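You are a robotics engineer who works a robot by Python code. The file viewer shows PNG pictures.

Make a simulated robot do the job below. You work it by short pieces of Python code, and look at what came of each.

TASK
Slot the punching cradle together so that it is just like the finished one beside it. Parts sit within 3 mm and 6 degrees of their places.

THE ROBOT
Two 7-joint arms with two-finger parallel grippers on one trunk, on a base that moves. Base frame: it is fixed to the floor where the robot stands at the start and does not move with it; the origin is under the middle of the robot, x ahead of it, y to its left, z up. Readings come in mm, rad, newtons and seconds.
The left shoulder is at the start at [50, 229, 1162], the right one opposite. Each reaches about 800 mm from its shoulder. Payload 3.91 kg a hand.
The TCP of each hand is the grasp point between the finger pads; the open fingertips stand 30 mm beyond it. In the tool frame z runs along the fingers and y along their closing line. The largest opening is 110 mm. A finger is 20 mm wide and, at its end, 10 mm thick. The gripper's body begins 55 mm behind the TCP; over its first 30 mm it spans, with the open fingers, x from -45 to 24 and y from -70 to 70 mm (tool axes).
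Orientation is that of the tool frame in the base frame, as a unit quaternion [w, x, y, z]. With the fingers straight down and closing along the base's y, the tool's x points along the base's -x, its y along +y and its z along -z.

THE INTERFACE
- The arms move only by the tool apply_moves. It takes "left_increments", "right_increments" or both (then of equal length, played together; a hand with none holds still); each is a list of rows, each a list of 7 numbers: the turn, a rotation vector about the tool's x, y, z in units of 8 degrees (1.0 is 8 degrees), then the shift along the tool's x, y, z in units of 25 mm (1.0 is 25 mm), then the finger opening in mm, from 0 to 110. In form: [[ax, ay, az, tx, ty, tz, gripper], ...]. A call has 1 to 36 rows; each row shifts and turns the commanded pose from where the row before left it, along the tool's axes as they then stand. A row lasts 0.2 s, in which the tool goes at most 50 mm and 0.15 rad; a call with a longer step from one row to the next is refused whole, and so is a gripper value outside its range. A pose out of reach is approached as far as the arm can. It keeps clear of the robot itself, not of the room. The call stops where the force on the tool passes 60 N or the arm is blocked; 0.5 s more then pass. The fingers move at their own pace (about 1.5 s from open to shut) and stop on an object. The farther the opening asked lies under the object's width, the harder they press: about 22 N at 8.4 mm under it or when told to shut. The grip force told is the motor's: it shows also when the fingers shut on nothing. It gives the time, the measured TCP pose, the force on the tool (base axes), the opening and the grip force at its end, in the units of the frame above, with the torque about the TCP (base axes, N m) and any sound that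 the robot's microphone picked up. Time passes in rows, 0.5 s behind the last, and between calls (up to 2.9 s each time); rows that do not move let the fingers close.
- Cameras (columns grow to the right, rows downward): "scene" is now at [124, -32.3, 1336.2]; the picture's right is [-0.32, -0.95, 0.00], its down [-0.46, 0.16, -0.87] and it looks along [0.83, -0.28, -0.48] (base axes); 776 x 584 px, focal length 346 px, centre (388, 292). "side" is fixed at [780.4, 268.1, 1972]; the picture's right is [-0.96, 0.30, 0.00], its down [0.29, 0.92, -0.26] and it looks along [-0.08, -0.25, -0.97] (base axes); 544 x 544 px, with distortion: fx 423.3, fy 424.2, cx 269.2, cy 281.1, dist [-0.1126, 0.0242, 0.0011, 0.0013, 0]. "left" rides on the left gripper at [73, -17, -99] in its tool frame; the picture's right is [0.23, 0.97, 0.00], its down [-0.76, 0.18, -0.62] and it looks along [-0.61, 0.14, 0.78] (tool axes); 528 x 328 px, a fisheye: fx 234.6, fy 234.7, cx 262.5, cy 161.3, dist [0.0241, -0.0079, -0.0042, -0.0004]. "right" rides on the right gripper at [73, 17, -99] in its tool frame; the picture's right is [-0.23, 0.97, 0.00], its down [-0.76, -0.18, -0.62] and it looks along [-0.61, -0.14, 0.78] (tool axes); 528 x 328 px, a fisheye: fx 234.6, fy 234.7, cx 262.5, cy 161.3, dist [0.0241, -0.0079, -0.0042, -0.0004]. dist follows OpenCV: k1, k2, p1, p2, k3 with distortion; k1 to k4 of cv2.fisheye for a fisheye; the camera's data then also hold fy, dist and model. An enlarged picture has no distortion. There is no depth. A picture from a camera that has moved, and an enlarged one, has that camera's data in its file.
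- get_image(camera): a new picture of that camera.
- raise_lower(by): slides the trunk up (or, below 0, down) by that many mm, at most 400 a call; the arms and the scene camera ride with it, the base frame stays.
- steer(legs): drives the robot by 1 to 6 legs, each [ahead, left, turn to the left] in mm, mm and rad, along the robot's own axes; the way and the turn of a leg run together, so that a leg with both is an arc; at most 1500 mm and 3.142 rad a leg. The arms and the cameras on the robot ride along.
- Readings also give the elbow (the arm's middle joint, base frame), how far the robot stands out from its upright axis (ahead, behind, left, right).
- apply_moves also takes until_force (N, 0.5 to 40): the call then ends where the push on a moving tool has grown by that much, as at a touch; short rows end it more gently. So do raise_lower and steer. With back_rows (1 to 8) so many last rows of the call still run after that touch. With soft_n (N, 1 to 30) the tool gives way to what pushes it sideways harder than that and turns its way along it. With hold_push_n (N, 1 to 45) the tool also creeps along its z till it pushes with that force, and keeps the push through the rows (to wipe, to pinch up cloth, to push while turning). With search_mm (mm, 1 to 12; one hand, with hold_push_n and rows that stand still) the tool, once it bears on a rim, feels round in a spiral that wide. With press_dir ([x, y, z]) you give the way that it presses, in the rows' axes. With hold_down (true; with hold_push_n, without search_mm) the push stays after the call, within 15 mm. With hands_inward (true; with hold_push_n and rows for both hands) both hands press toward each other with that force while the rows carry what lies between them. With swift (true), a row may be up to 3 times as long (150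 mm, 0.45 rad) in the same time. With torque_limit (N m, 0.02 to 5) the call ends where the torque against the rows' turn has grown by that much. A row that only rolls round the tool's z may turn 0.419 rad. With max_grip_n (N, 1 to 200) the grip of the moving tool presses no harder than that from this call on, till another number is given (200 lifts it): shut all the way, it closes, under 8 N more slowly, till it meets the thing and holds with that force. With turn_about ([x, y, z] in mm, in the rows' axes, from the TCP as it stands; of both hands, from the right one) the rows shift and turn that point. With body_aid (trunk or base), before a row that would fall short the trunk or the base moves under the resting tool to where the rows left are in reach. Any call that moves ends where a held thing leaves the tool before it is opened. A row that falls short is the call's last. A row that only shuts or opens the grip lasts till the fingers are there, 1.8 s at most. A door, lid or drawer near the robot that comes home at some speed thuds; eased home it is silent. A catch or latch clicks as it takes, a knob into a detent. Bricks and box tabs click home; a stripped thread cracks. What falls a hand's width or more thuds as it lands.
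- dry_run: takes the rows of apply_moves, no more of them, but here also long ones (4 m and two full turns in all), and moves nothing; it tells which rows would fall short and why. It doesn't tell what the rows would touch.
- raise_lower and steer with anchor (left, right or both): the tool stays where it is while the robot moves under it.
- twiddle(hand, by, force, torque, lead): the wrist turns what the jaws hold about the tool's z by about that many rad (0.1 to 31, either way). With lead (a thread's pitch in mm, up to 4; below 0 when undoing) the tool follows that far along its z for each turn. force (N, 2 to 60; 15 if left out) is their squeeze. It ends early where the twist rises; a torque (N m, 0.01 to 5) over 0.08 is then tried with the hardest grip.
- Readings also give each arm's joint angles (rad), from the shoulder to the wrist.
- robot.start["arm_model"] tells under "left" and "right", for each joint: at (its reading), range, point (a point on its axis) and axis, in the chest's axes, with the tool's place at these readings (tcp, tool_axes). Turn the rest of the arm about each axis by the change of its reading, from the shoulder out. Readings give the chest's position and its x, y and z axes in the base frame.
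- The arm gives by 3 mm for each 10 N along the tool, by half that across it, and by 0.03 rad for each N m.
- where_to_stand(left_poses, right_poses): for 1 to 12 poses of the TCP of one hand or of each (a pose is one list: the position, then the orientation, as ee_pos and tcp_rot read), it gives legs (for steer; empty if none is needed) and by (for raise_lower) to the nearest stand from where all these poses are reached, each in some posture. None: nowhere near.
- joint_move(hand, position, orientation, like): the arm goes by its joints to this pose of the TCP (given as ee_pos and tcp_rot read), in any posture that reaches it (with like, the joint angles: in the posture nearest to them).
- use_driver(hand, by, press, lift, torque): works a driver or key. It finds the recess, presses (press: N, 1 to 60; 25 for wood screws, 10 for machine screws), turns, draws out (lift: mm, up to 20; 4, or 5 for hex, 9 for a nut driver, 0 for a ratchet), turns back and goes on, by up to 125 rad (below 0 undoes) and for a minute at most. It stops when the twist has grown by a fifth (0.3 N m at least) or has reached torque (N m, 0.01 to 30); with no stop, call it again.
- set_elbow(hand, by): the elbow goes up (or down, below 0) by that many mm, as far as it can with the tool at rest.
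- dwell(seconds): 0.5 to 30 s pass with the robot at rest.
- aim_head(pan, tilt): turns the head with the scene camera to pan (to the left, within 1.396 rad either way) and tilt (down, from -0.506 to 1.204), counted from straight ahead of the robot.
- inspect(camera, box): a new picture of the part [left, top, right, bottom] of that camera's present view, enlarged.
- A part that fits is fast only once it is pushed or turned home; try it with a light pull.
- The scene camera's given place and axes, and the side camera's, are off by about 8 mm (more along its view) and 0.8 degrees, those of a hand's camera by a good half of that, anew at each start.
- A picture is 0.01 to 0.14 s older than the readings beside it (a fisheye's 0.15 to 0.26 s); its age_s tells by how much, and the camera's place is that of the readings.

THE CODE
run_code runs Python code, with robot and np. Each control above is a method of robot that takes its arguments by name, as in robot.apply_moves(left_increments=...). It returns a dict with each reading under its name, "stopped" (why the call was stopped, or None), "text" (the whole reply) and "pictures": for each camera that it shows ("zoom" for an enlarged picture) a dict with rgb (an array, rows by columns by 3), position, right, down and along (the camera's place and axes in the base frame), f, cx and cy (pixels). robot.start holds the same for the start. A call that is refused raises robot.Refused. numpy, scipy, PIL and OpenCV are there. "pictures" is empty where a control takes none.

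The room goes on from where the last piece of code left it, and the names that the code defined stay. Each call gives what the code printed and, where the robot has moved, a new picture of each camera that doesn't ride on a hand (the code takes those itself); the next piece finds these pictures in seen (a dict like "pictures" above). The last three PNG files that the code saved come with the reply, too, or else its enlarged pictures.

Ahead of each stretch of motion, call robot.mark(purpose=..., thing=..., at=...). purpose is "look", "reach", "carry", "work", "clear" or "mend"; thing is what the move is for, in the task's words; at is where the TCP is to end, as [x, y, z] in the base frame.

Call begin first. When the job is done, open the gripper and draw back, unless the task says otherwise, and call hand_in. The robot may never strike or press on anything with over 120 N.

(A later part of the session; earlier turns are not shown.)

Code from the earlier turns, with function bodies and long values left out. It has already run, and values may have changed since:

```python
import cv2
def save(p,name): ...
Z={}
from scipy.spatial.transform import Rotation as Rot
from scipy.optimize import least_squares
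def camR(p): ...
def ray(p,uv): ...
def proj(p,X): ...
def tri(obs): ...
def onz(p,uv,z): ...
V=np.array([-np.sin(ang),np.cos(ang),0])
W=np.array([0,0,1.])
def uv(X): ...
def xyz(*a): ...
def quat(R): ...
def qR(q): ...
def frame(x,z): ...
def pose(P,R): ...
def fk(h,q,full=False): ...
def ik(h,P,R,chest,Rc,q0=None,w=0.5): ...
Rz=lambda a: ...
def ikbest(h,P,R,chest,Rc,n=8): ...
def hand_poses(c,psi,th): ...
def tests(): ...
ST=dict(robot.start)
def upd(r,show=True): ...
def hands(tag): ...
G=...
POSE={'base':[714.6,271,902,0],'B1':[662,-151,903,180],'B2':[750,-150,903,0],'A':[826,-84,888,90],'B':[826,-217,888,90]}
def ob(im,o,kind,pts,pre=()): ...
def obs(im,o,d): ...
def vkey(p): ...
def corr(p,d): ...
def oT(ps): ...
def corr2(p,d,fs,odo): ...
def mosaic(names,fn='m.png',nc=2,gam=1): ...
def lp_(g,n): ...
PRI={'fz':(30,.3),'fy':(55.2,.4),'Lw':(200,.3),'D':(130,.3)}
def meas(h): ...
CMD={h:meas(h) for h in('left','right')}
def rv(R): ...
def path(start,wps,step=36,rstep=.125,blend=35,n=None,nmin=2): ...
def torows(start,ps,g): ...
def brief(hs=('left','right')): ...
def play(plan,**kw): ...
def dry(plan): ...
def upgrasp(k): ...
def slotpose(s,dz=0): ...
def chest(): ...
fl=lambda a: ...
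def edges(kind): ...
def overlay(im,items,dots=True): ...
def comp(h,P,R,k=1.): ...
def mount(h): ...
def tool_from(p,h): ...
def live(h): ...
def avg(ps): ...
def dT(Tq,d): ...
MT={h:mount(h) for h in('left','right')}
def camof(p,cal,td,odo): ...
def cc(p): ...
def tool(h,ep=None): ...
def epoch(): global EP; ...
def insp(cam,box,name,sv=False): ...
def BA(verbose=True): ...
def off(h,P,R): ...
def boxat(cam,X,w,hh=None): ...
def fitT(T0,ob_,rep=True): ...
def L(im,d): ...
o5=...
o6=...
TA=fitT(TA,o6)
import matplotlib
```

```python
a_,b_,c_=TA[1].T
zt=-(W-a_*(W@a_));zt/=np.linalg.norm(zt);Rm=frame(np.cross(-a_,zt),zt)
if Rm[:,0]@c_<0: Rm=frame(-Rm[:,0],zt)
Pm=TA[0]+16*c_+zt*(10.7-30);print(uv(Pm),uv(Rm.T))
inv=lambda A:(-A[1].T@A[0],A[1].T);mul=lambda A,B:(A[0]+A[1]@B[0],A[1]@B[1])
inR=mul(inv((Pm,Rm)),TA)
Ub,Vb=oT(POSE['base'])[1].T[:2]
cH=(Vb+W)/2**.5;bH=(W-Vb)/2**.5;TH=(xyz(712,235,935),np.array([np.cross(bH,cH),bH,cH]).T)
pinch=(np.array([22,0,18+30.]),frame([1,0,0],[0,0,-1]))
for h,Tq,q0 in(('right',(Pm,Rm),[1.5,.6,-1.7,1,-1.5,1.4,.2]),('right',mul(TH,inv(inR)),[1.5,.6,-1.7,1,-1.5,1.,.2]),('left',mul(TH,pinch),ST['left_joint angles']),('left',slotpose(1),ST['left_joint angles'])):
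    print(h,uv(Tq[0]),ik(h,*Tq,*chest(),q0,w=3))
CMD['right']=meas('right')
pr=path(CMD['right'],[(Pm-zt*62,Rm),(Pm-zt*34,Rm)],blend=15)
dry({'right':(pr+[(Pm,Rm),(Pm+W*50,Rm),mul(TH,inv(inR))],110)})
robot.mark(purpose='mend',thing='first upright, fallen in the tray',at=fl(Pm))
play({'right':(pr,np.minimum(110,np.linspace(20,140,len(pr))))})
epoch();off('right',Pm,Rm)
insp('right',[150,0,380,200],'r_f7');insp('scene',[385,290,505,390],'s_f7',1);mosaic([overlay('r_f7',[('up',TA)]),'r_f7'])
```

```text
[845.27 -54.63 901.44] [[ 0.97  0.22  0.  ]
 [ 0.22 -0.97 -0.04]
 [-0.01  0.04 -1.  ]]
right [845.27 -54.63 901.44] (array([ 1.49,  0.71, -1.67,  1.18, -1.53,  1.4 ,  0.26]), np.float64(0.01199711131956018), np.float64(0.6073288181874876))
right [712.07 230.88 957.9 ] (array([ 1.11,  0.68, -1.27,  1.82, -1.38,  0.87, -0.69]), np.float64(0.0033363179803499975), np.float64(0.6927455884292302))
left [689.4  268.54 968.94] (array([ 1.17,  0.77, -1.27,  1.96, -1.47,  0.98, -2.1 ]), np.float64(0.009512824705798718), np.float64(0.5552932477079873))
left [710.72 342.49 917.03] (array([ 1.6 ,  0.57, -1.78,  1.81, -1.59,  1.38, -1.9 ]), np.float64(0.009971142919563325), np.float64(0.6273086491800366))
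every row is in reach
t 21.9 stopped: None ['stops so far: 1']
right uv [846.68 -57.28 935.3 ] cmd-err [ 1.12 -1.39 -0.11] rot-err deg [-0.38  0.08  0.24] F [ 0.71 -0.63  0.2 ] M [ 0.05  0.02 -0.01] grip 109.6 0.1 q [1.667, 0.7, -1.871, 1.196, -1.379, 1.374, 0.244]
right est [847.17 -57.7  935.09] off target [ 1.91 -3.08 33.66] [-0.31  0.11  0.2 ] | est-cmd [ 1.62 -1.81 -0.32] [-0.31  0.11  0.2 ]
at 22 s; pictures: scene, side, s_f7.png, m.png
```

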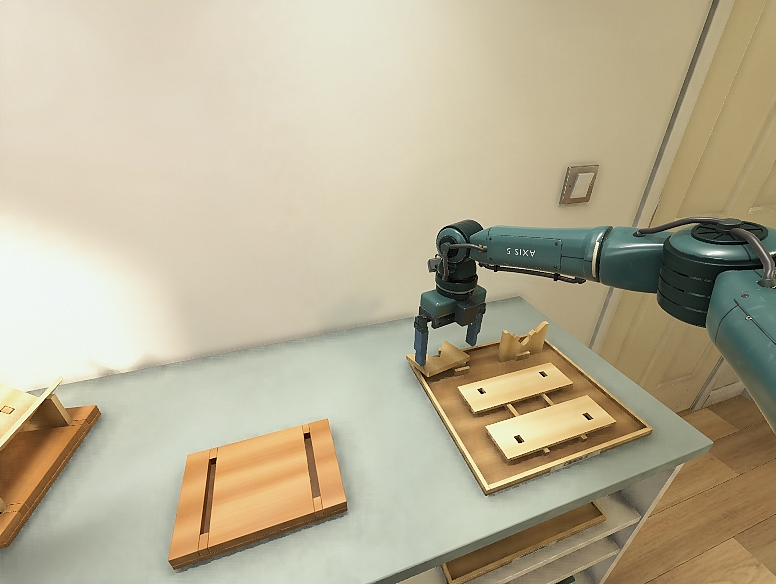

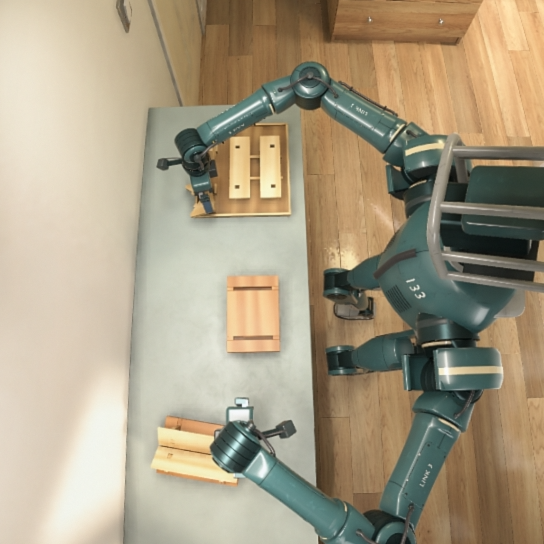

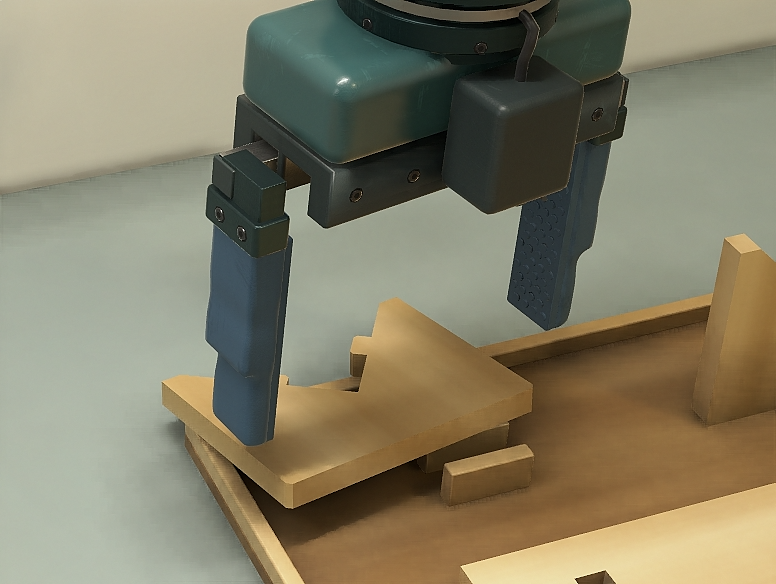

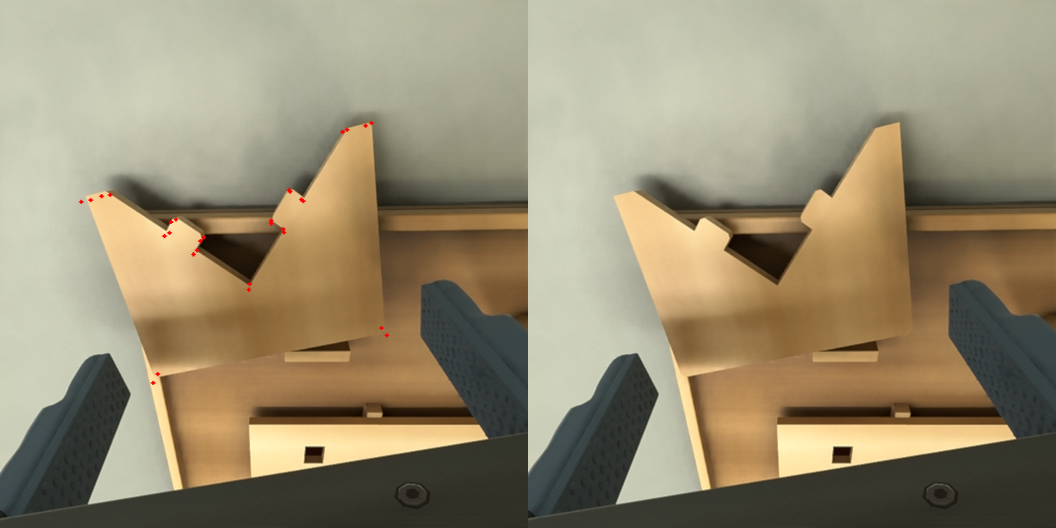

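```python
o7=[o for o in o6 if o[1][0]!='ub']+L('r_f7',{('ut',1,1):(86,197),('ut',-1,1):(372,122),('ui',-1,1):(347,128),('ap',1,1):(250,285),('ub',1,1):(155,378),('ub',-1,1):(385,333)})
TA=fitT(TA,o7);print(uv(TA[0]),uv(TA[1].T).round(3).tolist())
a_,b_,c_=TA[1].T
zt=-(W-a_*(W@a_));zt/=np.linalg.norm(zt);Rm=frame(np.cross(-a_,zt),zt);Pm=TA[0]+16*c_+zt*(10.2-30);print(uv(Pm),uv(Rm.T))
pr=path(CMD['right'],[(Pm-zt*24,Rm),(Pm,Rm)],step=6,blend=4)
play({'right':(pr,110)},until_force=7)
epoch();off('right',Pm,Rm)
insp('right',[150,0,380,200],'r_f8',1);insp('scene',[385,305,505,395],'s_f8',1)
```

```text
res [ 1.3  1.2  1.4  0.2  0.3 -0.9 -1.1  0.4 -1.   2.1 -4.8 -1.3 -1.7 -0.7 -1.6 -1.5 -1.8  2.4  0.3 -0.9  1.1 -1.   0.4 -1.4 -0.4  0.2 -3.1  0.9  0.8 -0.6  1.4
 -0.1 -0.9  1.9 -1.8  0.7  1.4  0.9]
[830.09 -57.6  883.16] [[-0.218, 0.976, 0.025], [0.138, 0.006, 0.99], [0.966, 0.22, -0.135]]
[845.65 -54.57 900.79] [[ 0.98  0.22 -0.  ]
 [ 0.22 -0.98 -0.02]
 [-0.01  0.02 -1.  ]]
t 24.0 stopped: None ['stops so far: 1']
right uv [847.41 -56.23 903.6 ] cmd-err [ 1.76 -1.67  2.81] rot-err deg [-0.19 -0.35 -0.06] F [-0.64 -1.02  4.1 ] M [0.23 0.15 0.09] grip 109.5 0.0 q [1.609, 0.684, -1.881, 1.182, -1.41, 1.307, 0.26]
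right est [847.89 -56.26 903.85] off target [ 2.24 -1.69  3.07] [-0.14 -0.34 -0.07] | est-cmd [ 2.24 -1.69  3.07] [-0.14 -0.34 -0.07]
at 24 s; pictures: scene, side, r_f8.png, s_f8.png
```

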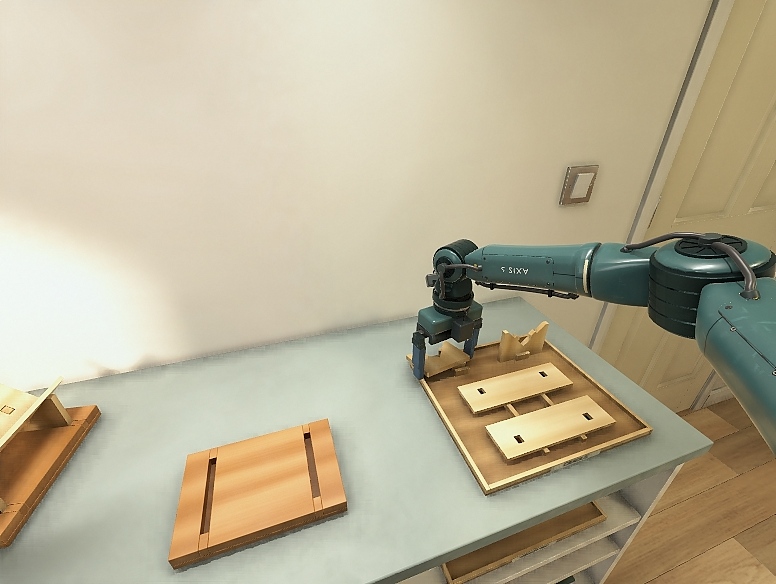

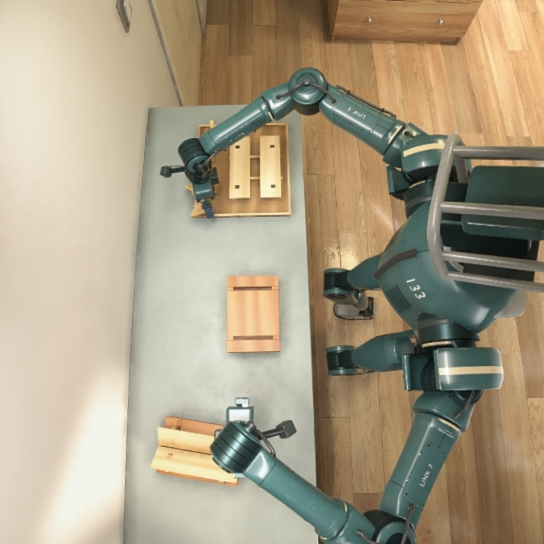

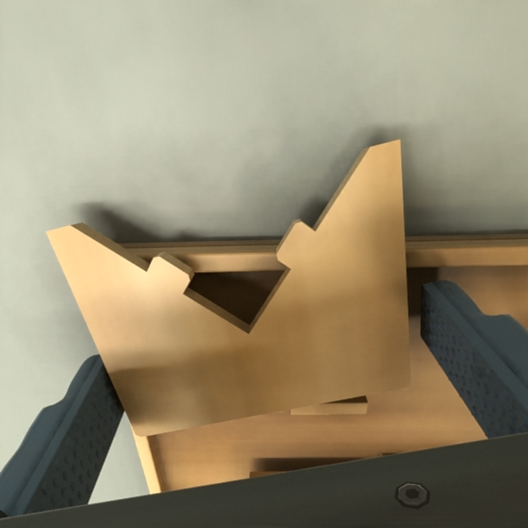

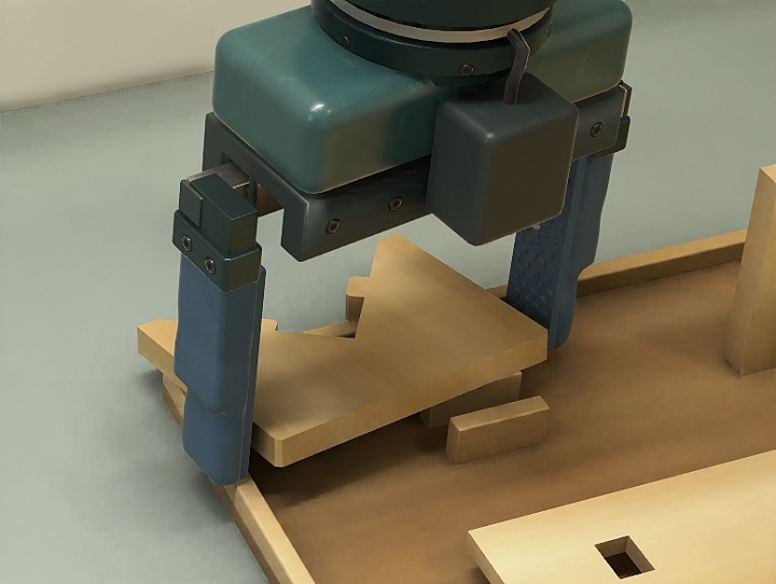

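```python
P,R=CMD['right'];Pg=P+xyz(-.3,1.2,2.8)
play({'right':([(Pg,R),(Pg,R),(Pg,R)],[106,103,0])})
if ST['right_grip_width']>95:
    pr=path(CMD['right'],[(Pg+W*22,R)],step=8)
    play({'right':(pr,0)})
epoch();off('right',Pm,Rm)
insp('right',[150,0,380,200],'r_f9',1);insp('scene',[385,305,505,395],'s_f9',1)
```

```text
t 25.4 stopped: None ['stops so far: 1']
right uv [847.12 -54.55 903.9 ] cmd-err [ 1.77 -1.18  0.31] rot-err deg [-0.08 -0.33  0.05] F [0.48 0.14 0.7 ] M [0.   0.   0.02] grip 99.0 21.8 q [1.611, 0.684, -1.881, 1.187, -1.41, 1.311, 0.264]
t 26.9 stopped: None ['stops so far: 1']
right uv [846.14 -53.69 924.1 ] cmd-err [ 0.79 -0.32 -1.49] rot-err deg [-0.08 -0.33  0.05] F [ 0.52  0.36 -0.4 ] M [-0.01 -0.    0.03] grip 99.0 21.6 q [1.648, 0.693, -1.868, 1.203, -1.401, 1.353, 0.269]
right est [846.38 -53.87 924.85] off target [ 0.73  0.7  24.06] [-0.07 -0.26  0.02] | est-cmd [ 1.03 -0.5  -0.74] [-0.07 -0.26  0.02]
at 27 s; pictures: scene, side, r_f9.png, s_f9.png
```

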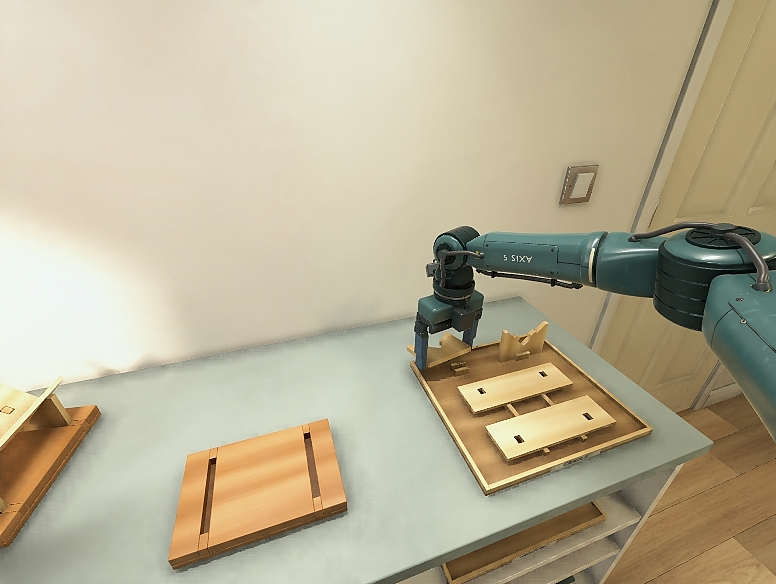

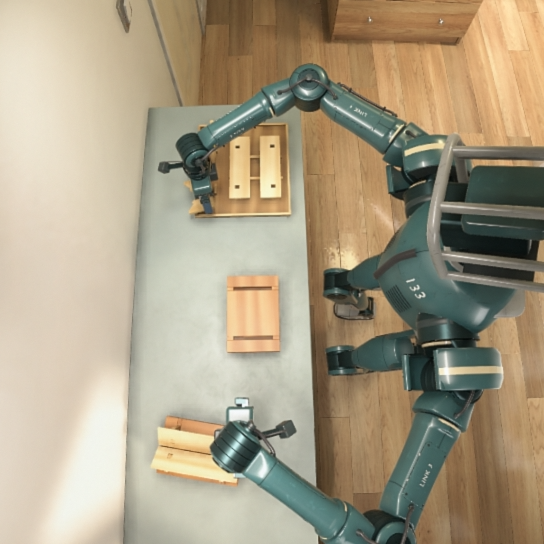

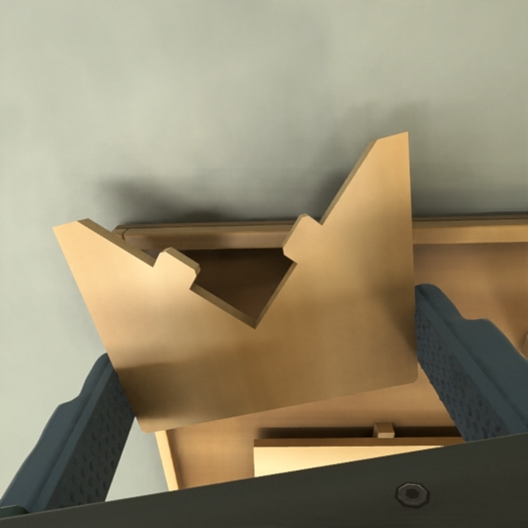

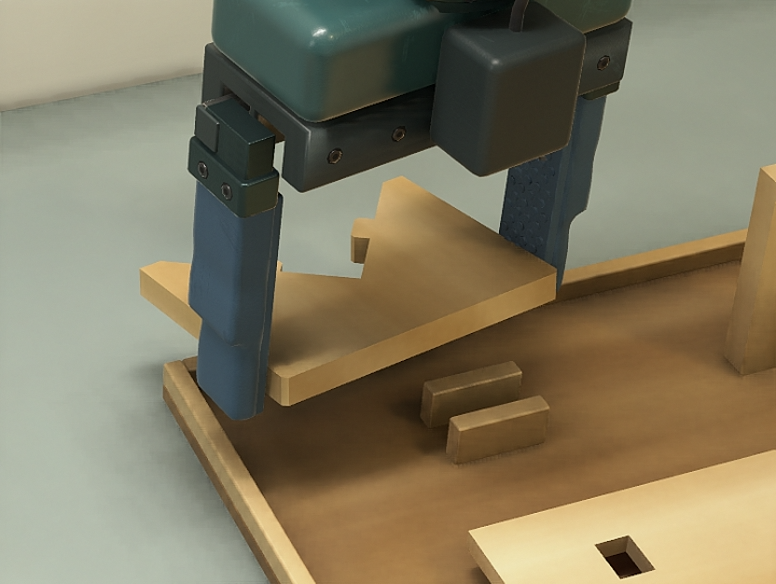

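```python
o9=L('r_f9',{('ut',1,1):(52,227),('ui',1,1):(78,220),('ut',-1,1):(408,131),('ui',-1,1):(378,138),('ap',1,1):(255,329)})+L('s_f9',{('ut',1,1):(139,268),('ut',1,-1):(140,294),('ut',-1,1):(400,176),('ui',-1,1):(383,182),('ap',1,1):(360,278)})
TA=fitT((TA[0]+W*21,TA[1]),o9);inR=mul(inv(tool('right')),TA);print(inR[0],inR[1].round(3))
TH=(xyz(712,235,925),TH[1])
Rh=mul(TH,inv(inR));Lp=mul(TH,pinch);Lpre=(Lp[0]-Lp[1][:,2]*66,Lp[1])
robot.mark(purpose='mend',thing='first upright, passed to the left hand to stand it up',at=fl(Rh[0]))
P,R=CMD['right']
pr=path(CMD['right'],[(P+xyz(-10,22,16),R),Rh],step=28,rstep=.11);pl=path(CMD['left'],[Lpre],n=len(pr));print(len(pr))
dry({'right':(pr,0),'left':(pl,40)})
play({'right':(pr,0),'left':(pl,np.maximum(36,np.linspace(105,20,len(pl))))})
epoch();off('right',*Rh);off('left',*Lpre)
insp('right',[150,0,380,200],'r_h10');insp('left',[170,30,330,190],'l_h10');mosaic(['r_h10','l_h10']);insp('scene',boxat('scene',TH[0]+TH[1][:,2]*45,200),'s_h10',1)
```

```text
res [ 0.1 -0.3 -1.5  0.1 -0.5 -0.7 -0.9  0.5 -0.  -0.9  0.6  0.2  0.6  0.2  1.9 -0.5 -0.   0.2  0.3 -0.2]
[-17.24   0.11  17.78] [[-0.    0.15  0.99]
 [-1.    0.01 -0.  ]
 [-0.01 -0.99  0.15]]
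18
every row is in reach
t 31.0 stopped: None ['stops so far: 1']
right uv [710.5  230.53 947.9 ] cmd-err [-1.34 -0.31 -1.52] rot-err deg [-0.07 -0.15  0.35] F [ 0.16  0.15 -0.1 ] M [-0.02  0.    0.01] grip 99.0 21.6 q [1.286, 0.707, -1.534, 1.813, -1.22, 0.689, -0.775]
left uv [ 688.28  314.27 1004.6 ] cmd-err [-0.29 -0.94 -1.01] rot-err deg [-0.36 -0.03 -0.13] F [ 0.55 -0.46 -0.1 ] M [-0.02 -0.01 -0.04] grip 35.5 0.0 q [1.435, 0.934, -1.478, 1.991, -1.199, 0.918, -2.236]
right est [711.57 230.19 948.12] off target [-0.27 -0.66 -1.3 ] [-0.1  -0.1   0.27] | est-cmd [-0.27 -0.66 -1.3 ] [-0.1  -0.1   0.27]
left est [ 688.96  313.71 1004.64] off target [ 0.38 -1.5  -0.97] [-0.33  0.02 -0.16] | est-cmd [ 0.38 -1.5  -0.97] [-0.33  0.02 -0.16]
at 31 s; pictures: scene, side, m.png, s_h10.png
```

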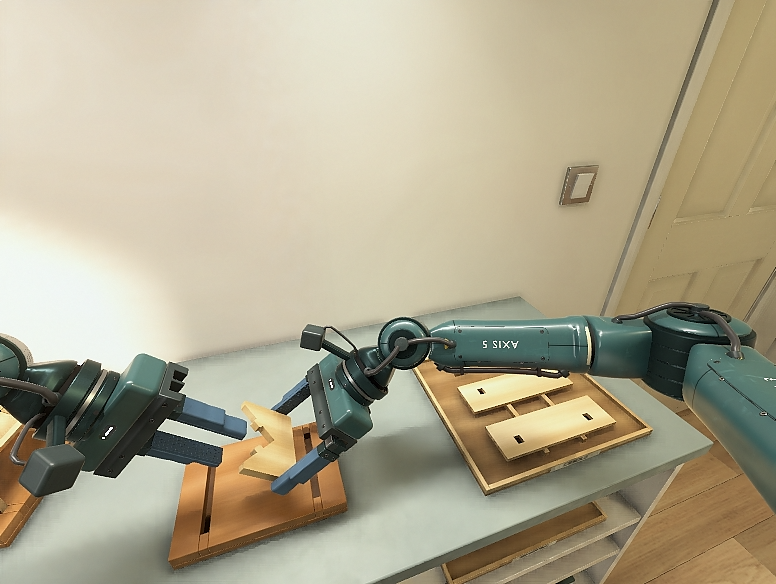

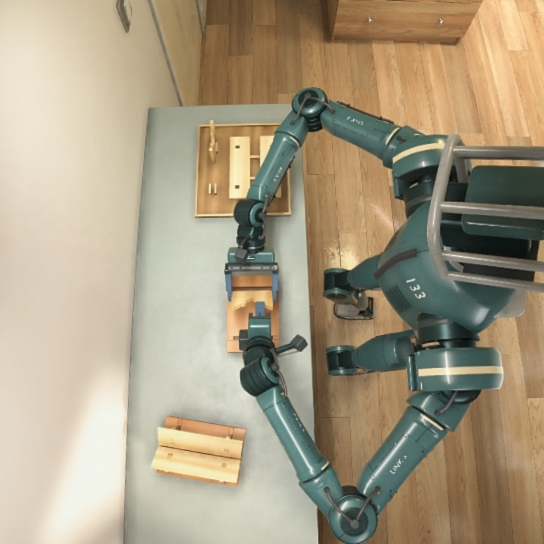

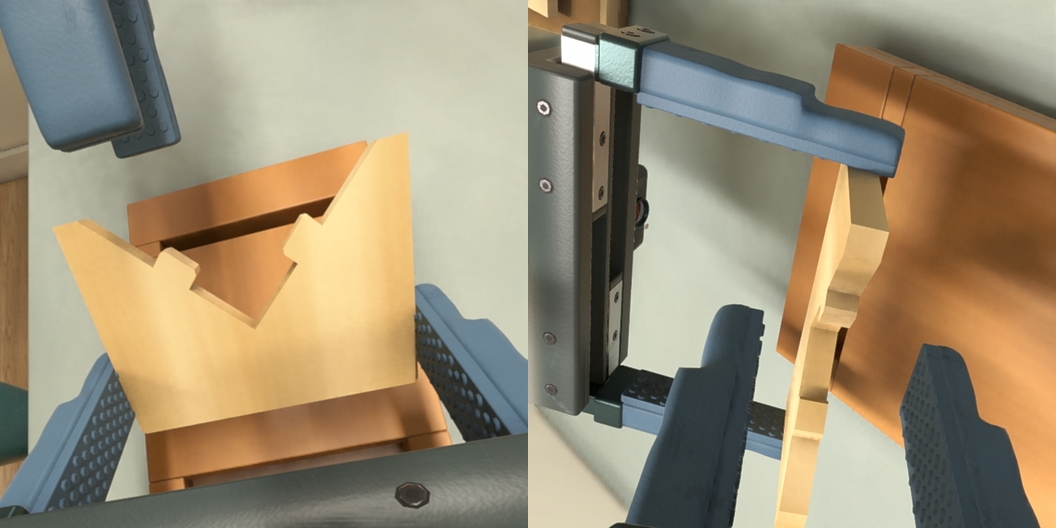

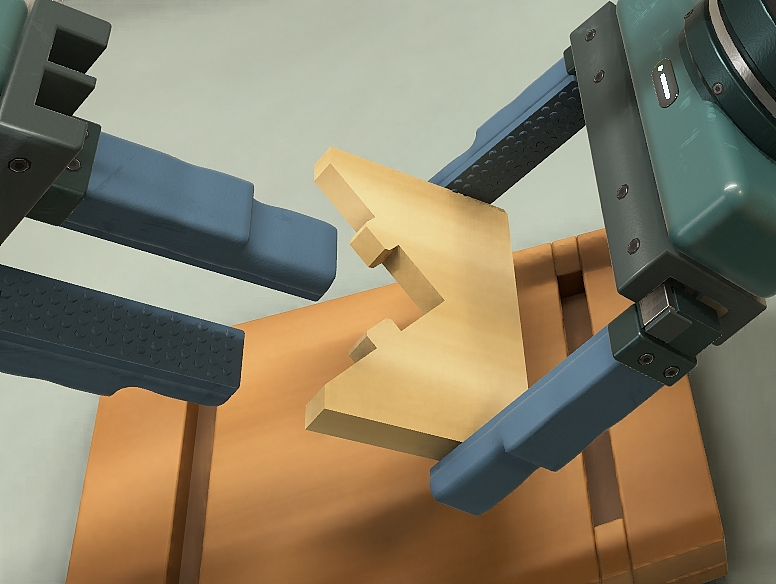

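```python
POSE['A10']=np.array([712,235,924,181,0,45.])
obs('l_h10','A10',{('ut',1,1):(323,224),('ut',1,-1):(361,232),('ui',1,1):(314,257),('ui',1,-1):(352,264)})
obs('l_h10','right',{('sc',-2):(16,107),('sc',-1):(18,185),('sc',1):(21,339),('sc',2):(23,389)})
ob('l_h10','base','bc',[None,(249,350),(309,44)])
obs('s_h10','right',{('sc',2):(591,35),('sc',1):(599,76),('sc',-1):(622,191),('sc',-2):(633,246)})
obs('s_h10','A10',{('ut',1,1):(324,408),('ut',1,-1):(305,429),('ut',-1,1):(331,147),('ut',-1,-1):(314,165),('ap',1,1):(445,301)})
ob('s_h10','base','sl',[(556,277),(582,271),(623,518),(594,527)],(-1,))
obs('r_h10','A10',{n:p for i,n,p in o9 if i=='r_f9'});ob('r_h10','base','bc',[None,None,None,(127,204)])
BA()
TA=oT(POSE['A10']);Lp=mul(TA,pinch);off('left',*Lp)
print('in tool',mul(inv(tool('left')),Lp)[0])
```

```text
l_base0 0.56/1.3; l_base1 0.40/0.8; l_fa 1.01/2.7; l_fb 0.28/0.6; l_h10 0.72/1.5; r_base1 0.64/1.0; r_fa 0.50/0.9; r_fb 0.86/2.1; r_h10 0.86/2.0; r_tray0 0.44/0.8; r_tray1 0.50/1.2; r_up2 0.58/1.3; r_up3 0.58/1.6; s_base 0.73/1.9; s_base1 0.51/1.2; s_brd1 0.46/1.3; s_brdL 0.50/1.1; s_brdR 0.40/0.9; s_gl 0.48/1.1; s_gr 0.59/1.4; s_h10 0.58/1.2; s_up1 0.69/2.4; s_upA 0.84/2.4; s_upB 0.84/2.3; s_x 0.72/1.4; t_base 0.41/0.9; t_tray 0.40/1.0; 
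chi2 352.1363421700969
{'Lb': 199.5, 'Wb': 135.1, 'D': 130.0, 'Ls': 101.1, 'Ws': 9.6, 'ds': 12.3, 'Hb': 21.7, 'Lw': 200.0, 'Ww': 57.9, 't': 6.0, 'e': 7.0, 'hw': 13.1, 'hl': 10.7, 'Lu': 99.9, 'tu': 9.0, 'H': 71.9, 'fl': 7.7, 'ap': 29.7, 's0': 23.9, 's1': 35.7, 'th': 5.4, 'fx': 9.7, 'fy': 55.7, 'fz': 29.8, 'sx': 23.1, 'sy1': 25.2, 'sy2': 45.9, 'sz': -64.1}
base [711.5  277.6  882.95   1.06] +- [0.33 0.29 0.42 0.05]
B1 [ 667.31 -151.49  879.56  181.01] +- [0.32 0.29 0.42 0.05]
B2 [ 755.28 -149.27  879.51    1.01] +- [0.31 0.29 0.42 0.06]
A [831.1  -80.37 865.    91.01] +- [0.3  0.27 0.44 0.08]
B [ 833.49 -216.27  864.96   90.93] +- [0.37 0.32 0.47 0.09]
A10 [712.3  233.65 922.85 181.26   0.04  45.29] +- [0.33 0.45 0.54 0.12 0.15 0.42]
scene [-0.26 11.73  0.8  -0.64 -0.74 -0.17] +- [0.41 0.46 0.47 0.04 0.04 0.03]
side [ 5.83 -2.92  6.15 -0.36 -0.34 -0.77] +- [2.86 2.15 1.28 0.11 0.15 0.05]
left [-0.52 -1.59 -9.77  0.65  0.24  0.28] +- [0.12 0.24 0.35 0.07 0.05 0.05]
right [-3.    3.25 -1.87  0.06  0.28  0.21] +- [0.11 0.22 0.33 0.05 0.05 0.04]
('left', 0) [-0.33 -0.01  0.16 -0.01 -0.   -0.02]
('left', 1) [-0.18  0.11 -1.38 -0.02  0.    0.01]
('left', 10) [-0.12 -0.06 -0.3   0.06 -0.02 -0.05]
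('right', 0) [ 0.22  0.04  0.54 -0.01  0.05 -0.  ]
('right', 1) [ 0.21 -0.29  0.08 -0.02 -0.07 -0.01]
('right', 2) [ 0.06 -0.36  0.2  -0.01  0.1  -0.02]
('right', 3) [ 0.32 -0.19 -0.34  0.05  0.05 -0.01]
('right', 10) [-1.02  0.39  0.14 -0.1  -0.09 -0.01]
left est [ 689.07  313.88 1004.89] off target [-0.47 46.61 48.29] [-0.1   0.08 -0.35] | est-cmd [ 0.5  -1.32 -0.72] [-0.38  0.04 -0.11]
in tool [ 0.23  1.63 67.1 ]
at 31 s; pictures: none, as the robot has not moved
```

```python
robot.mark(purpose='mend',thing='first upright, taken over by the left hand',at=fl(Lp[0]))
pl=path(CMD['left'],[(Lp[0]-Lp[1][:,2]*45,Lp[1]),(Lp[0]-Lp[1][:,2]*.5,Lp[1])],step=17,blend=10)
play({'left':(pl,np.linspace(33,20,len(pl)))})
epoch();d=mul(inv(tool('left')),Lp)[0];print('in tool',d)
if np.linalg.norm(ST['left_ft_force'])<3 and abs(d).max()<2.5:
    P,R=CMD['left'];Pg=P+R[:,1]*d[1]*.5
    play({'left':([(Pg,R),(Pg,R)],[15,0])});brief(['right'])
epoch();insp('left',[170,0,350,180],'l_h11',1);insp('scene',boxat('scene',TH[0]+TH[1][:,2]*45,200),'s_h11',1)
```

```text
t 33.0 stopped: None ['stops so far: 1']
left uv [690.52 265.72 956.5 ] cmd-err [ 0.99 -1.91 -0.46] rot-err deg [-0.08  0.05 -0.27] F [ 0.22 -0.04 -0.4 ] M [-0.02  0.01 -0.01] grip 19.6 0.0 q [1.382, 0.787, -1.578, 1.946, -1.346, 0.782, -2.149]
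in tool [ 0.7   1.14 -1.89]
t 34.0 stopped: None ['stops so far: 1']
left uv [689.85 266.56 956.  ] cmd-err [ 0.33 -1.46 -0.55] rot-err deg [-0.08  0.05 -0.27] F [ 0.12 -0.07 -0.1 ] M [-0.01 -0.    0.04] grip 8.8 22.0 q [1.381, 0.791, -1.576, 1.948, -1.344, 0.782, -2.152]
right uv [713.25 230.41 948.1 ] cmd-err [ 1.4  -0.44 -1.32] rot-err deg [-0.27 -0.07  0.13] F [ 1.99  0.69 -1.5 ] M [-0.01  0.02 -0.01] grip 99.0 21.1 q [1.286, 0.707, -1.534, 1.813, -1.222, 0.688, -0.773]
at 34 s; pictures: scene, side, l_h11.png, s_h11.png
```

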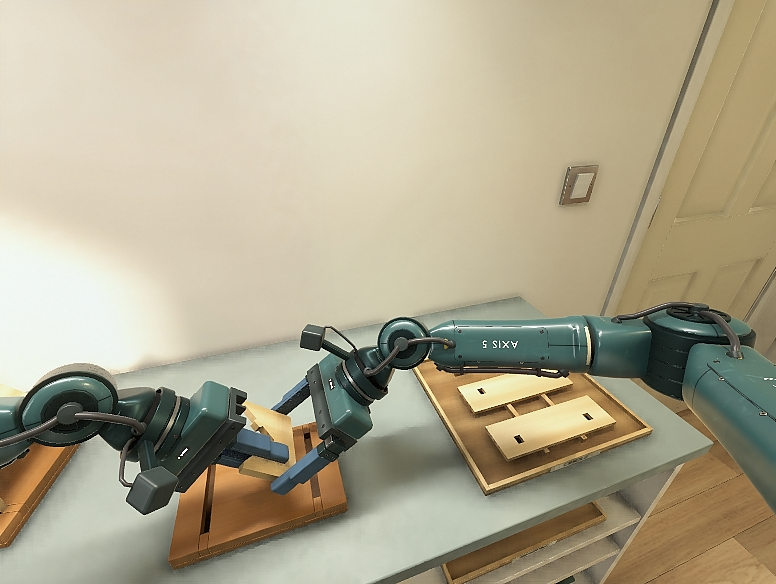

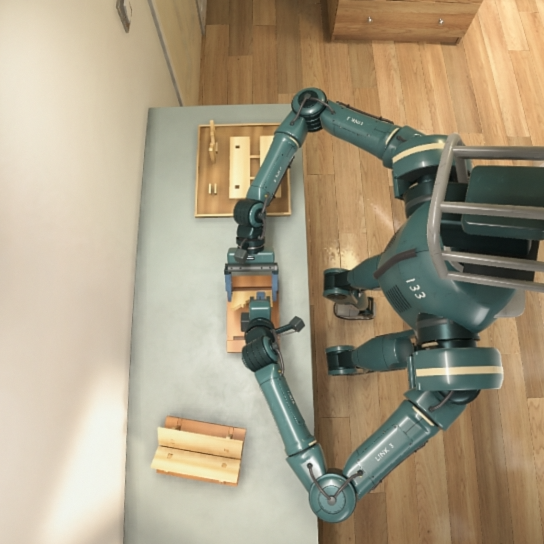

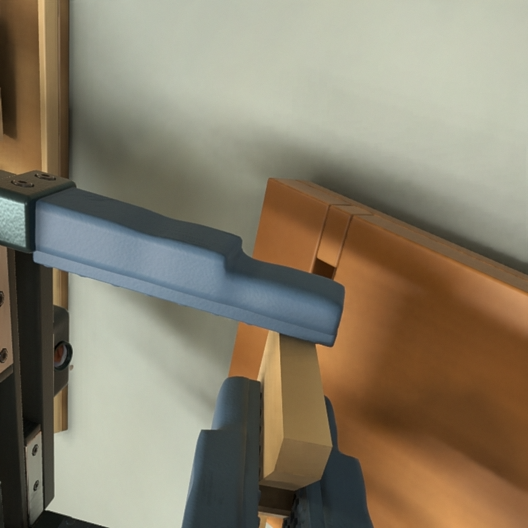

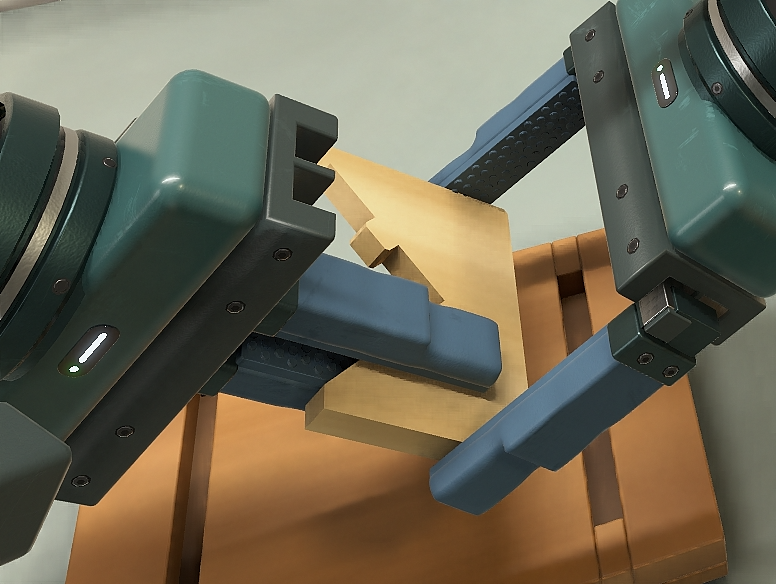

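```python
obs('s_h11','left',{('sc',-2):(282,255),('sc',-1):(236,308),('sc',1):(125,431),('sc',2):(81,481)})
obs('l_h11','A10',{('ut',1,1):(283,437),('ut',1,-1):(332,447),('ui',1,1):(270,482),('ui',1,-1):(322,480)} and {('ut',1,1):(283,437),('ut',1,-1):(332,447)})
ob('l_h11','base','bc',[None,None,(270,177)])
BA(False)
inL=mul(inv(tool('left')),oT(POSE['A10']));print(inL[0],np.degrees(rv(inL[1]@pinch[1])))
def seat(s,dz=0,sg=-1):
    o,R=oT(POSE['base']);return o+R[:,1]*s*65+W*(dz-G['ds']),np.array([sg*R[:,0],sg*R[:,1],W]).T
Lh=mul(seat(1,12.3+5),inv(inL));Lf=mul(seat(1),inv(inL));print(uv(Lh[0]))
robot.mark(purpose='carry',thing='first upright to the left slot of the base',at=fl(Lf[0]))
P,R=CMD['right'];Rb=(P-R[:,2]*65,R)
pl=[CMD['left']]*3+path(CMD['left'],[(Lh[0]+W*22,Lh[1]),Lh],step=24,rstep=.11,blend=20)
pr=[CMD['right']]+path(CMD['right'],[Rb],n=6);pr+=[Rb]*(len(pl)-len(pr))
play({'right':([CMD['right']],110)})
play({'right':(pr[1:],110),'left':(pl[1:],0)})
epoch();off('left',*Lh)
insp('left',[170,0,350,180],'l_s12');insp('right',boxat('right',seat(1,20)[0],130),'r_s12');insp('side',boxat('side',seat(1,20)[0],70),'t_s12')
mosaic(['l_s12','r_s12']);insp('scene',boxat('scene',seat(1,20)[0],170),'s_s12',1);save(Z['t_s12'],'t.png')
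```

```text
[-22.15   0.16  47.05] [-0.11 -0.18 -0.13]
[688.45 342.07 935.09]
t 34.6 stopped: None ['stops so far: 1']
right uv [710.9  229.19 947.4 ] cmd-err [-0.95 -1.66 -2.02] rot-err deg [-0.19 -0.06  0.32] F [-0.77  0.5  -0.1 ] M [-0.01 -0.02 -0.02] grip 110.1 0.0 q [1.286, 0.71, -1.534, 1.815, -1.22, 0.689, -0.775]
t 37.5 stopped: None ['stops so far: 1']
right uv [712.77 178.34 988.  ] cmd-err [ 0.51 -0.08  0.16] rot-err deg [-0.19 -0.06  0.32] F [ 1.13 -0.29  0.7 ] M [-0.   -0.03 -0.02] grip 110.1 0.0 q [1.342, 0.859, -1.478, 1.874, -1.093, 0.796, -0.848]
left uv [687.99 339.62 934.7 ] cmd-err [-0.46 -2.45 -0.39] rot-err deg [-0.22 -0.23  0.24] F [-1.  -0.5  0. ] M [-0.02  0.01  0.01] grip 8.8 22.2 q [1.684, 0.59, -1.826, 1.904, -1.543, 1.354, -1.833]
left est [687.5  339.32 933.63] off target [-0.95 -2.75 -1.46] [-0.23 -0.2   0.21] | est-cmd [-0.95 -2.75 -1.46] [-0.23 -0.2   0.21]
at 38 s; pictures: scene, side, m.png, s_s12.png, t.png
```

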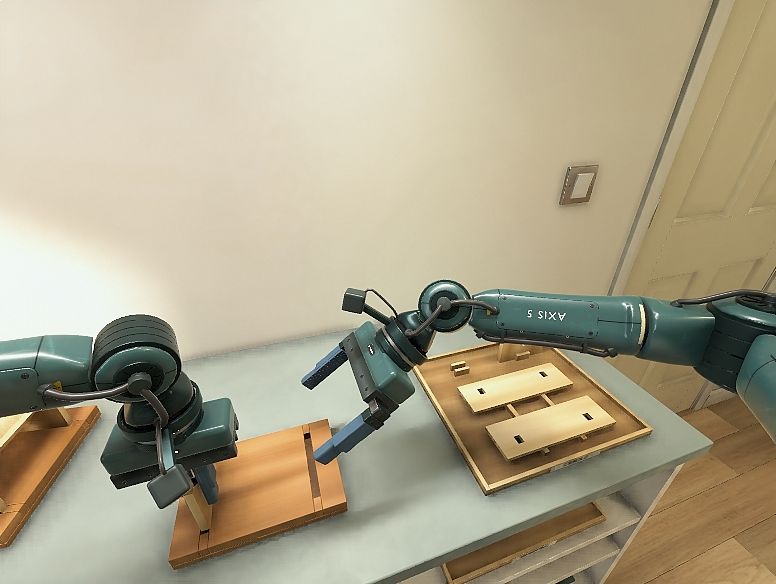

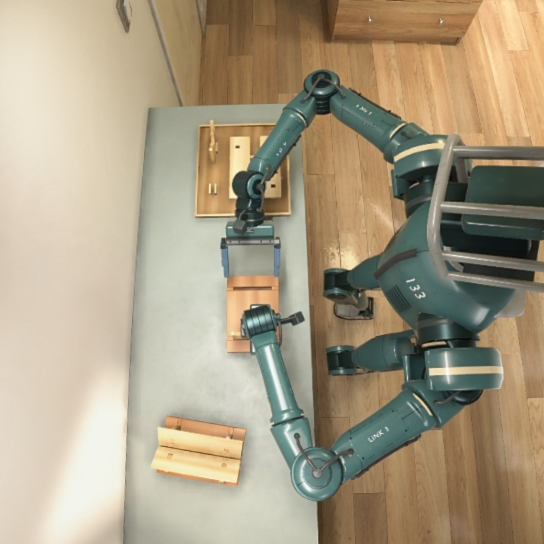

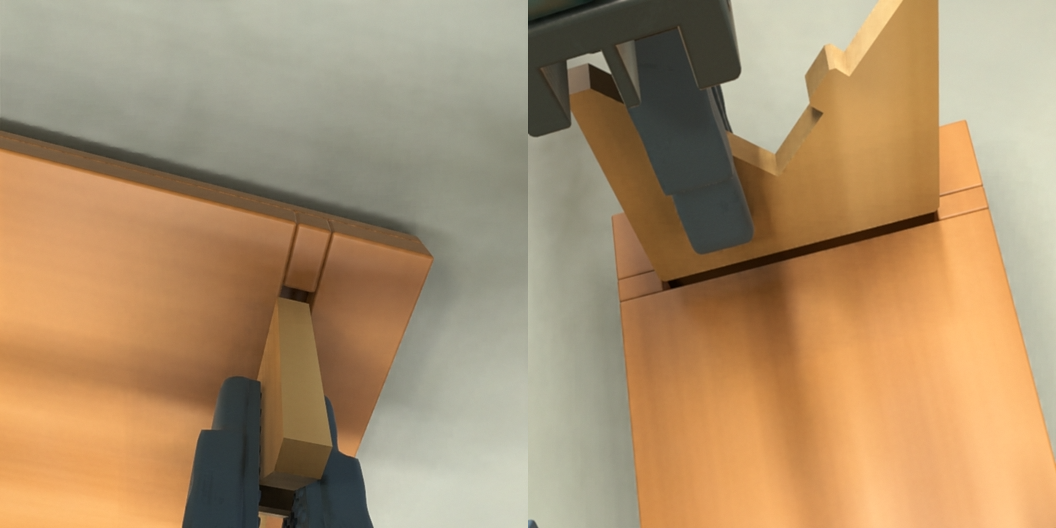

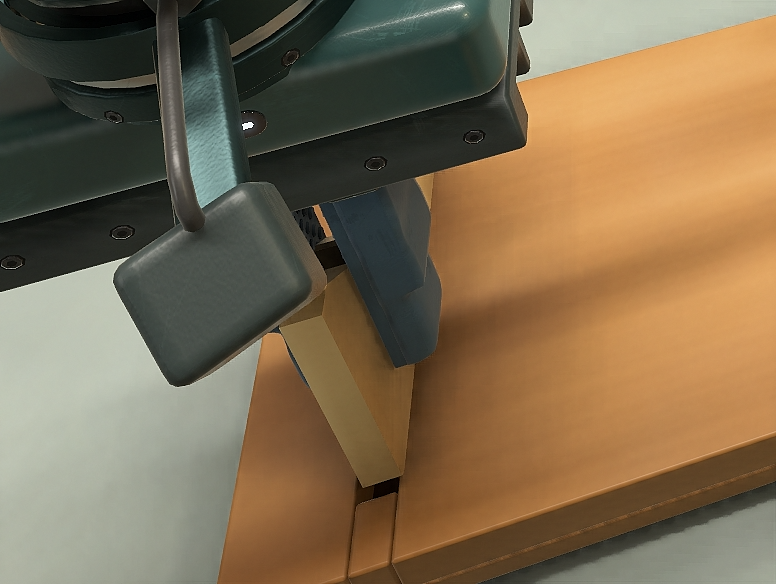

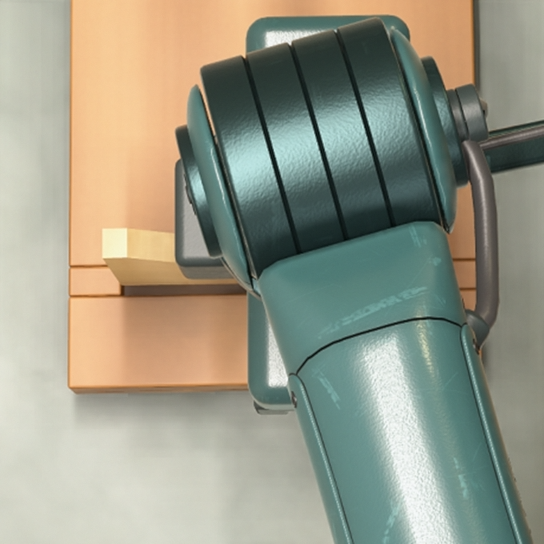

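```python
G['ch']=1.5;PRI['ch']=(1.5,.4)
lp1=lp_
def lp_(g,n):
    if n[0]=='uc': return [n[1]*g['Lu']/2,n[2]*g['tu']/2,g['ch']]
    return lp1(g,n)
def local(T0,part,ref,rep=True,prior=None):
    """pose of a part; each picture's camera is also shifted to match the fixed reference points"""
    ims=sorted({o[0] for o in part+ref});cams={i:cc(i) for i in ims}
    def f(x):
        P,R=dT(T0,x[:6]);res=[];c={i:corr(cams[i],x[6+6*j:12+6*j]) for j,i in enumerate(ims)}
        for i,n,p in part: res.append(proj(c[i],P+R@lp_(G,n))[0]-p)
        for i,X,p in ref: res.append(proj(c[i],X)[0]-p)
        for j,i in enumerate(ims): res.append(x[6+6*j:12+6*j]/(np.array([.8,.8,.8,.1,.1,.1])*(1 if cams[i]['cam'] in MT else .25)))
        res.append(x[:6]/(1e3 if prior is None else np.array(prior)));return np.concatenate(res)
    s=least_squares(f,np.zeros(6+6*len(ims)),method='lm');n=2*len(part+ref)
    if rep: print('res',s.fun[:n].round(1),'\nsd',np.sqrt(np.diag(np.linalg.inv(s.jac.T@s.jac)))[:6])
    return dT(T0,s.x[:6])
def Lb(im,d,Tq=None):
    o,R=oT(POSE['base']) if Tq is None else Tq;return [(im,o+R@lp_(G,n),p) for n,p in d.items()]
def rel(Tq,Tg): print('offset uvz',uv(Tq[0]-Tg[0]),'rot deg about u,v,z',uv(np.degrees(rv(Tq[1]@Tg[1].T))))
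part=L('l_s12',{('ut',1,1):(283,437),('ut',1,-1):(332,447),('uc',1,1):(277,296),('uc',1,-1):(309,303)})+L('r_s12',{('ut',1,1):(43,95),('ap',1,1):(249,177),('uc',1,1):(134,280),('uc',-1,1):(411,208)})+L('s_s12',{('ut',1,1):(321,316),('ut',1,-1):(279,328),('uc',1,1):(400,476),('uc',1,-1):(363,487)})+L('t_s12',{('ut',-1,1):(103,228),('ut',-1,-1):(102,257),('ui',-1,1):(127,228),('ui',-1,-1):(127,257),('uc',-1,-1):(120,285)})
ref=Lb('l_s12',{('bc',-1,1):(433,257),('sl',1,-1,-1):(282,287),('sl',1,-1,1):(317,294)})+Lb('r_s12',{('bc',-1,1):(84,216),('bc',1,1):(438,120),('sl',1,-1,-1):(137,290),('sl',1,1,-1):(412,221)})+Lb('s_s12',{('sl',1,-1,1):(355,503),('sl',1,-1,-1):(397,491)})+Lb('t_s12',{('bc',1,1):(68,387),('sl',1,1,1):(121,296)})
TA=local(seat(1,17),part,ref);rel(TA,seat(1));rel(mul(tool('left'),inL),seat(1))
```

```text
res [-0.5 -0.3 -0.4 -0.8  0.1 -0.3 -0.6 -0.  -3.3  3.7  2.9  1.8 -1.2 -0.6  0.2  0.7 -1.1 -1.4 -2.  -0.9 -0.4 -1.9 -2.  -0.6 -0.6  0.7  0.2  0.7  0.3  0.3  0.1
  0.4  0.6 -0.7  3.   2.3  1.  -0.1 -1.8  0.4  1.9 -2.2 -0.  -0.7  0.2 -1.6 -0.1 -1.9  2.9  2.6  1.9  1.3  0.4 -0.  -0.5 -1.4] 
sd [0.16 0.16 0.26 0.12 0.11 0.15]
offset uvz [ 0.02 -2.13 17.5 ] rot deg about u,v,z [-0.18 -0.2  -0.18]
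offset uvz [-0.79 -2.86 15.92] rot deg about u,v,z [-0.23 -0.2   0.21]
at 38 s; pictures: none, as the robot has not moved
```

```python
def nudge(h,d,r=(0,0,0),about=None):
    P,R=CMD[h];Q=Rot.from_rotvec(np.radians(xyz(*r))).as_matrix();c=P if about is None else about
    return c+Q@(P-c)+xyz(*d),Q@R
tg=nudge('left',(0,1.9,-2.8),(.18,.18,0),TA[0])
play({'left':(path(CMD['left'],[tg],n=2)+[tg],0)})
epoch();rel(mul(tool('left'),inL),seat(1))
def shots(tag,X):
    insp('left',[215,45,315,165],'l_'+tag);insp('right',boxat('right',X,130),'r_'+tag);insp('side',boxat('side',X,70),'t_'+tag);insp('scene',boxat('scene',X,170),'s_'+tag)
shots('s13',seat(1,20)[0])
mosaic(['l_s13','r_s13']);save(Z['s_s13'],'s.png');save(Z['t_s13'],'t.png')
```

```text
t 38.3 stopped: None ['stops so far: 1']
left uv [688.79 341.84 931.6 ] cmd-err [ 0.2  -1.98 -0.76] rot-err deg [-0.25  0.08  0.01] F [ 0.24 -0.45 -0.3 ] M [ 0.02 -0.01  0.  ] grip 8.8 22.2 q [1.677, 0.593, -1.829, 1.899, -1.541, 1.354, -1.841]
offset uvz [ 0.38  0.35 12.26] rot deg about u,v,z [-0.02  0.26  0.09]
at 38 s; pictures: scene, side, m.png, s.png, t.png
```

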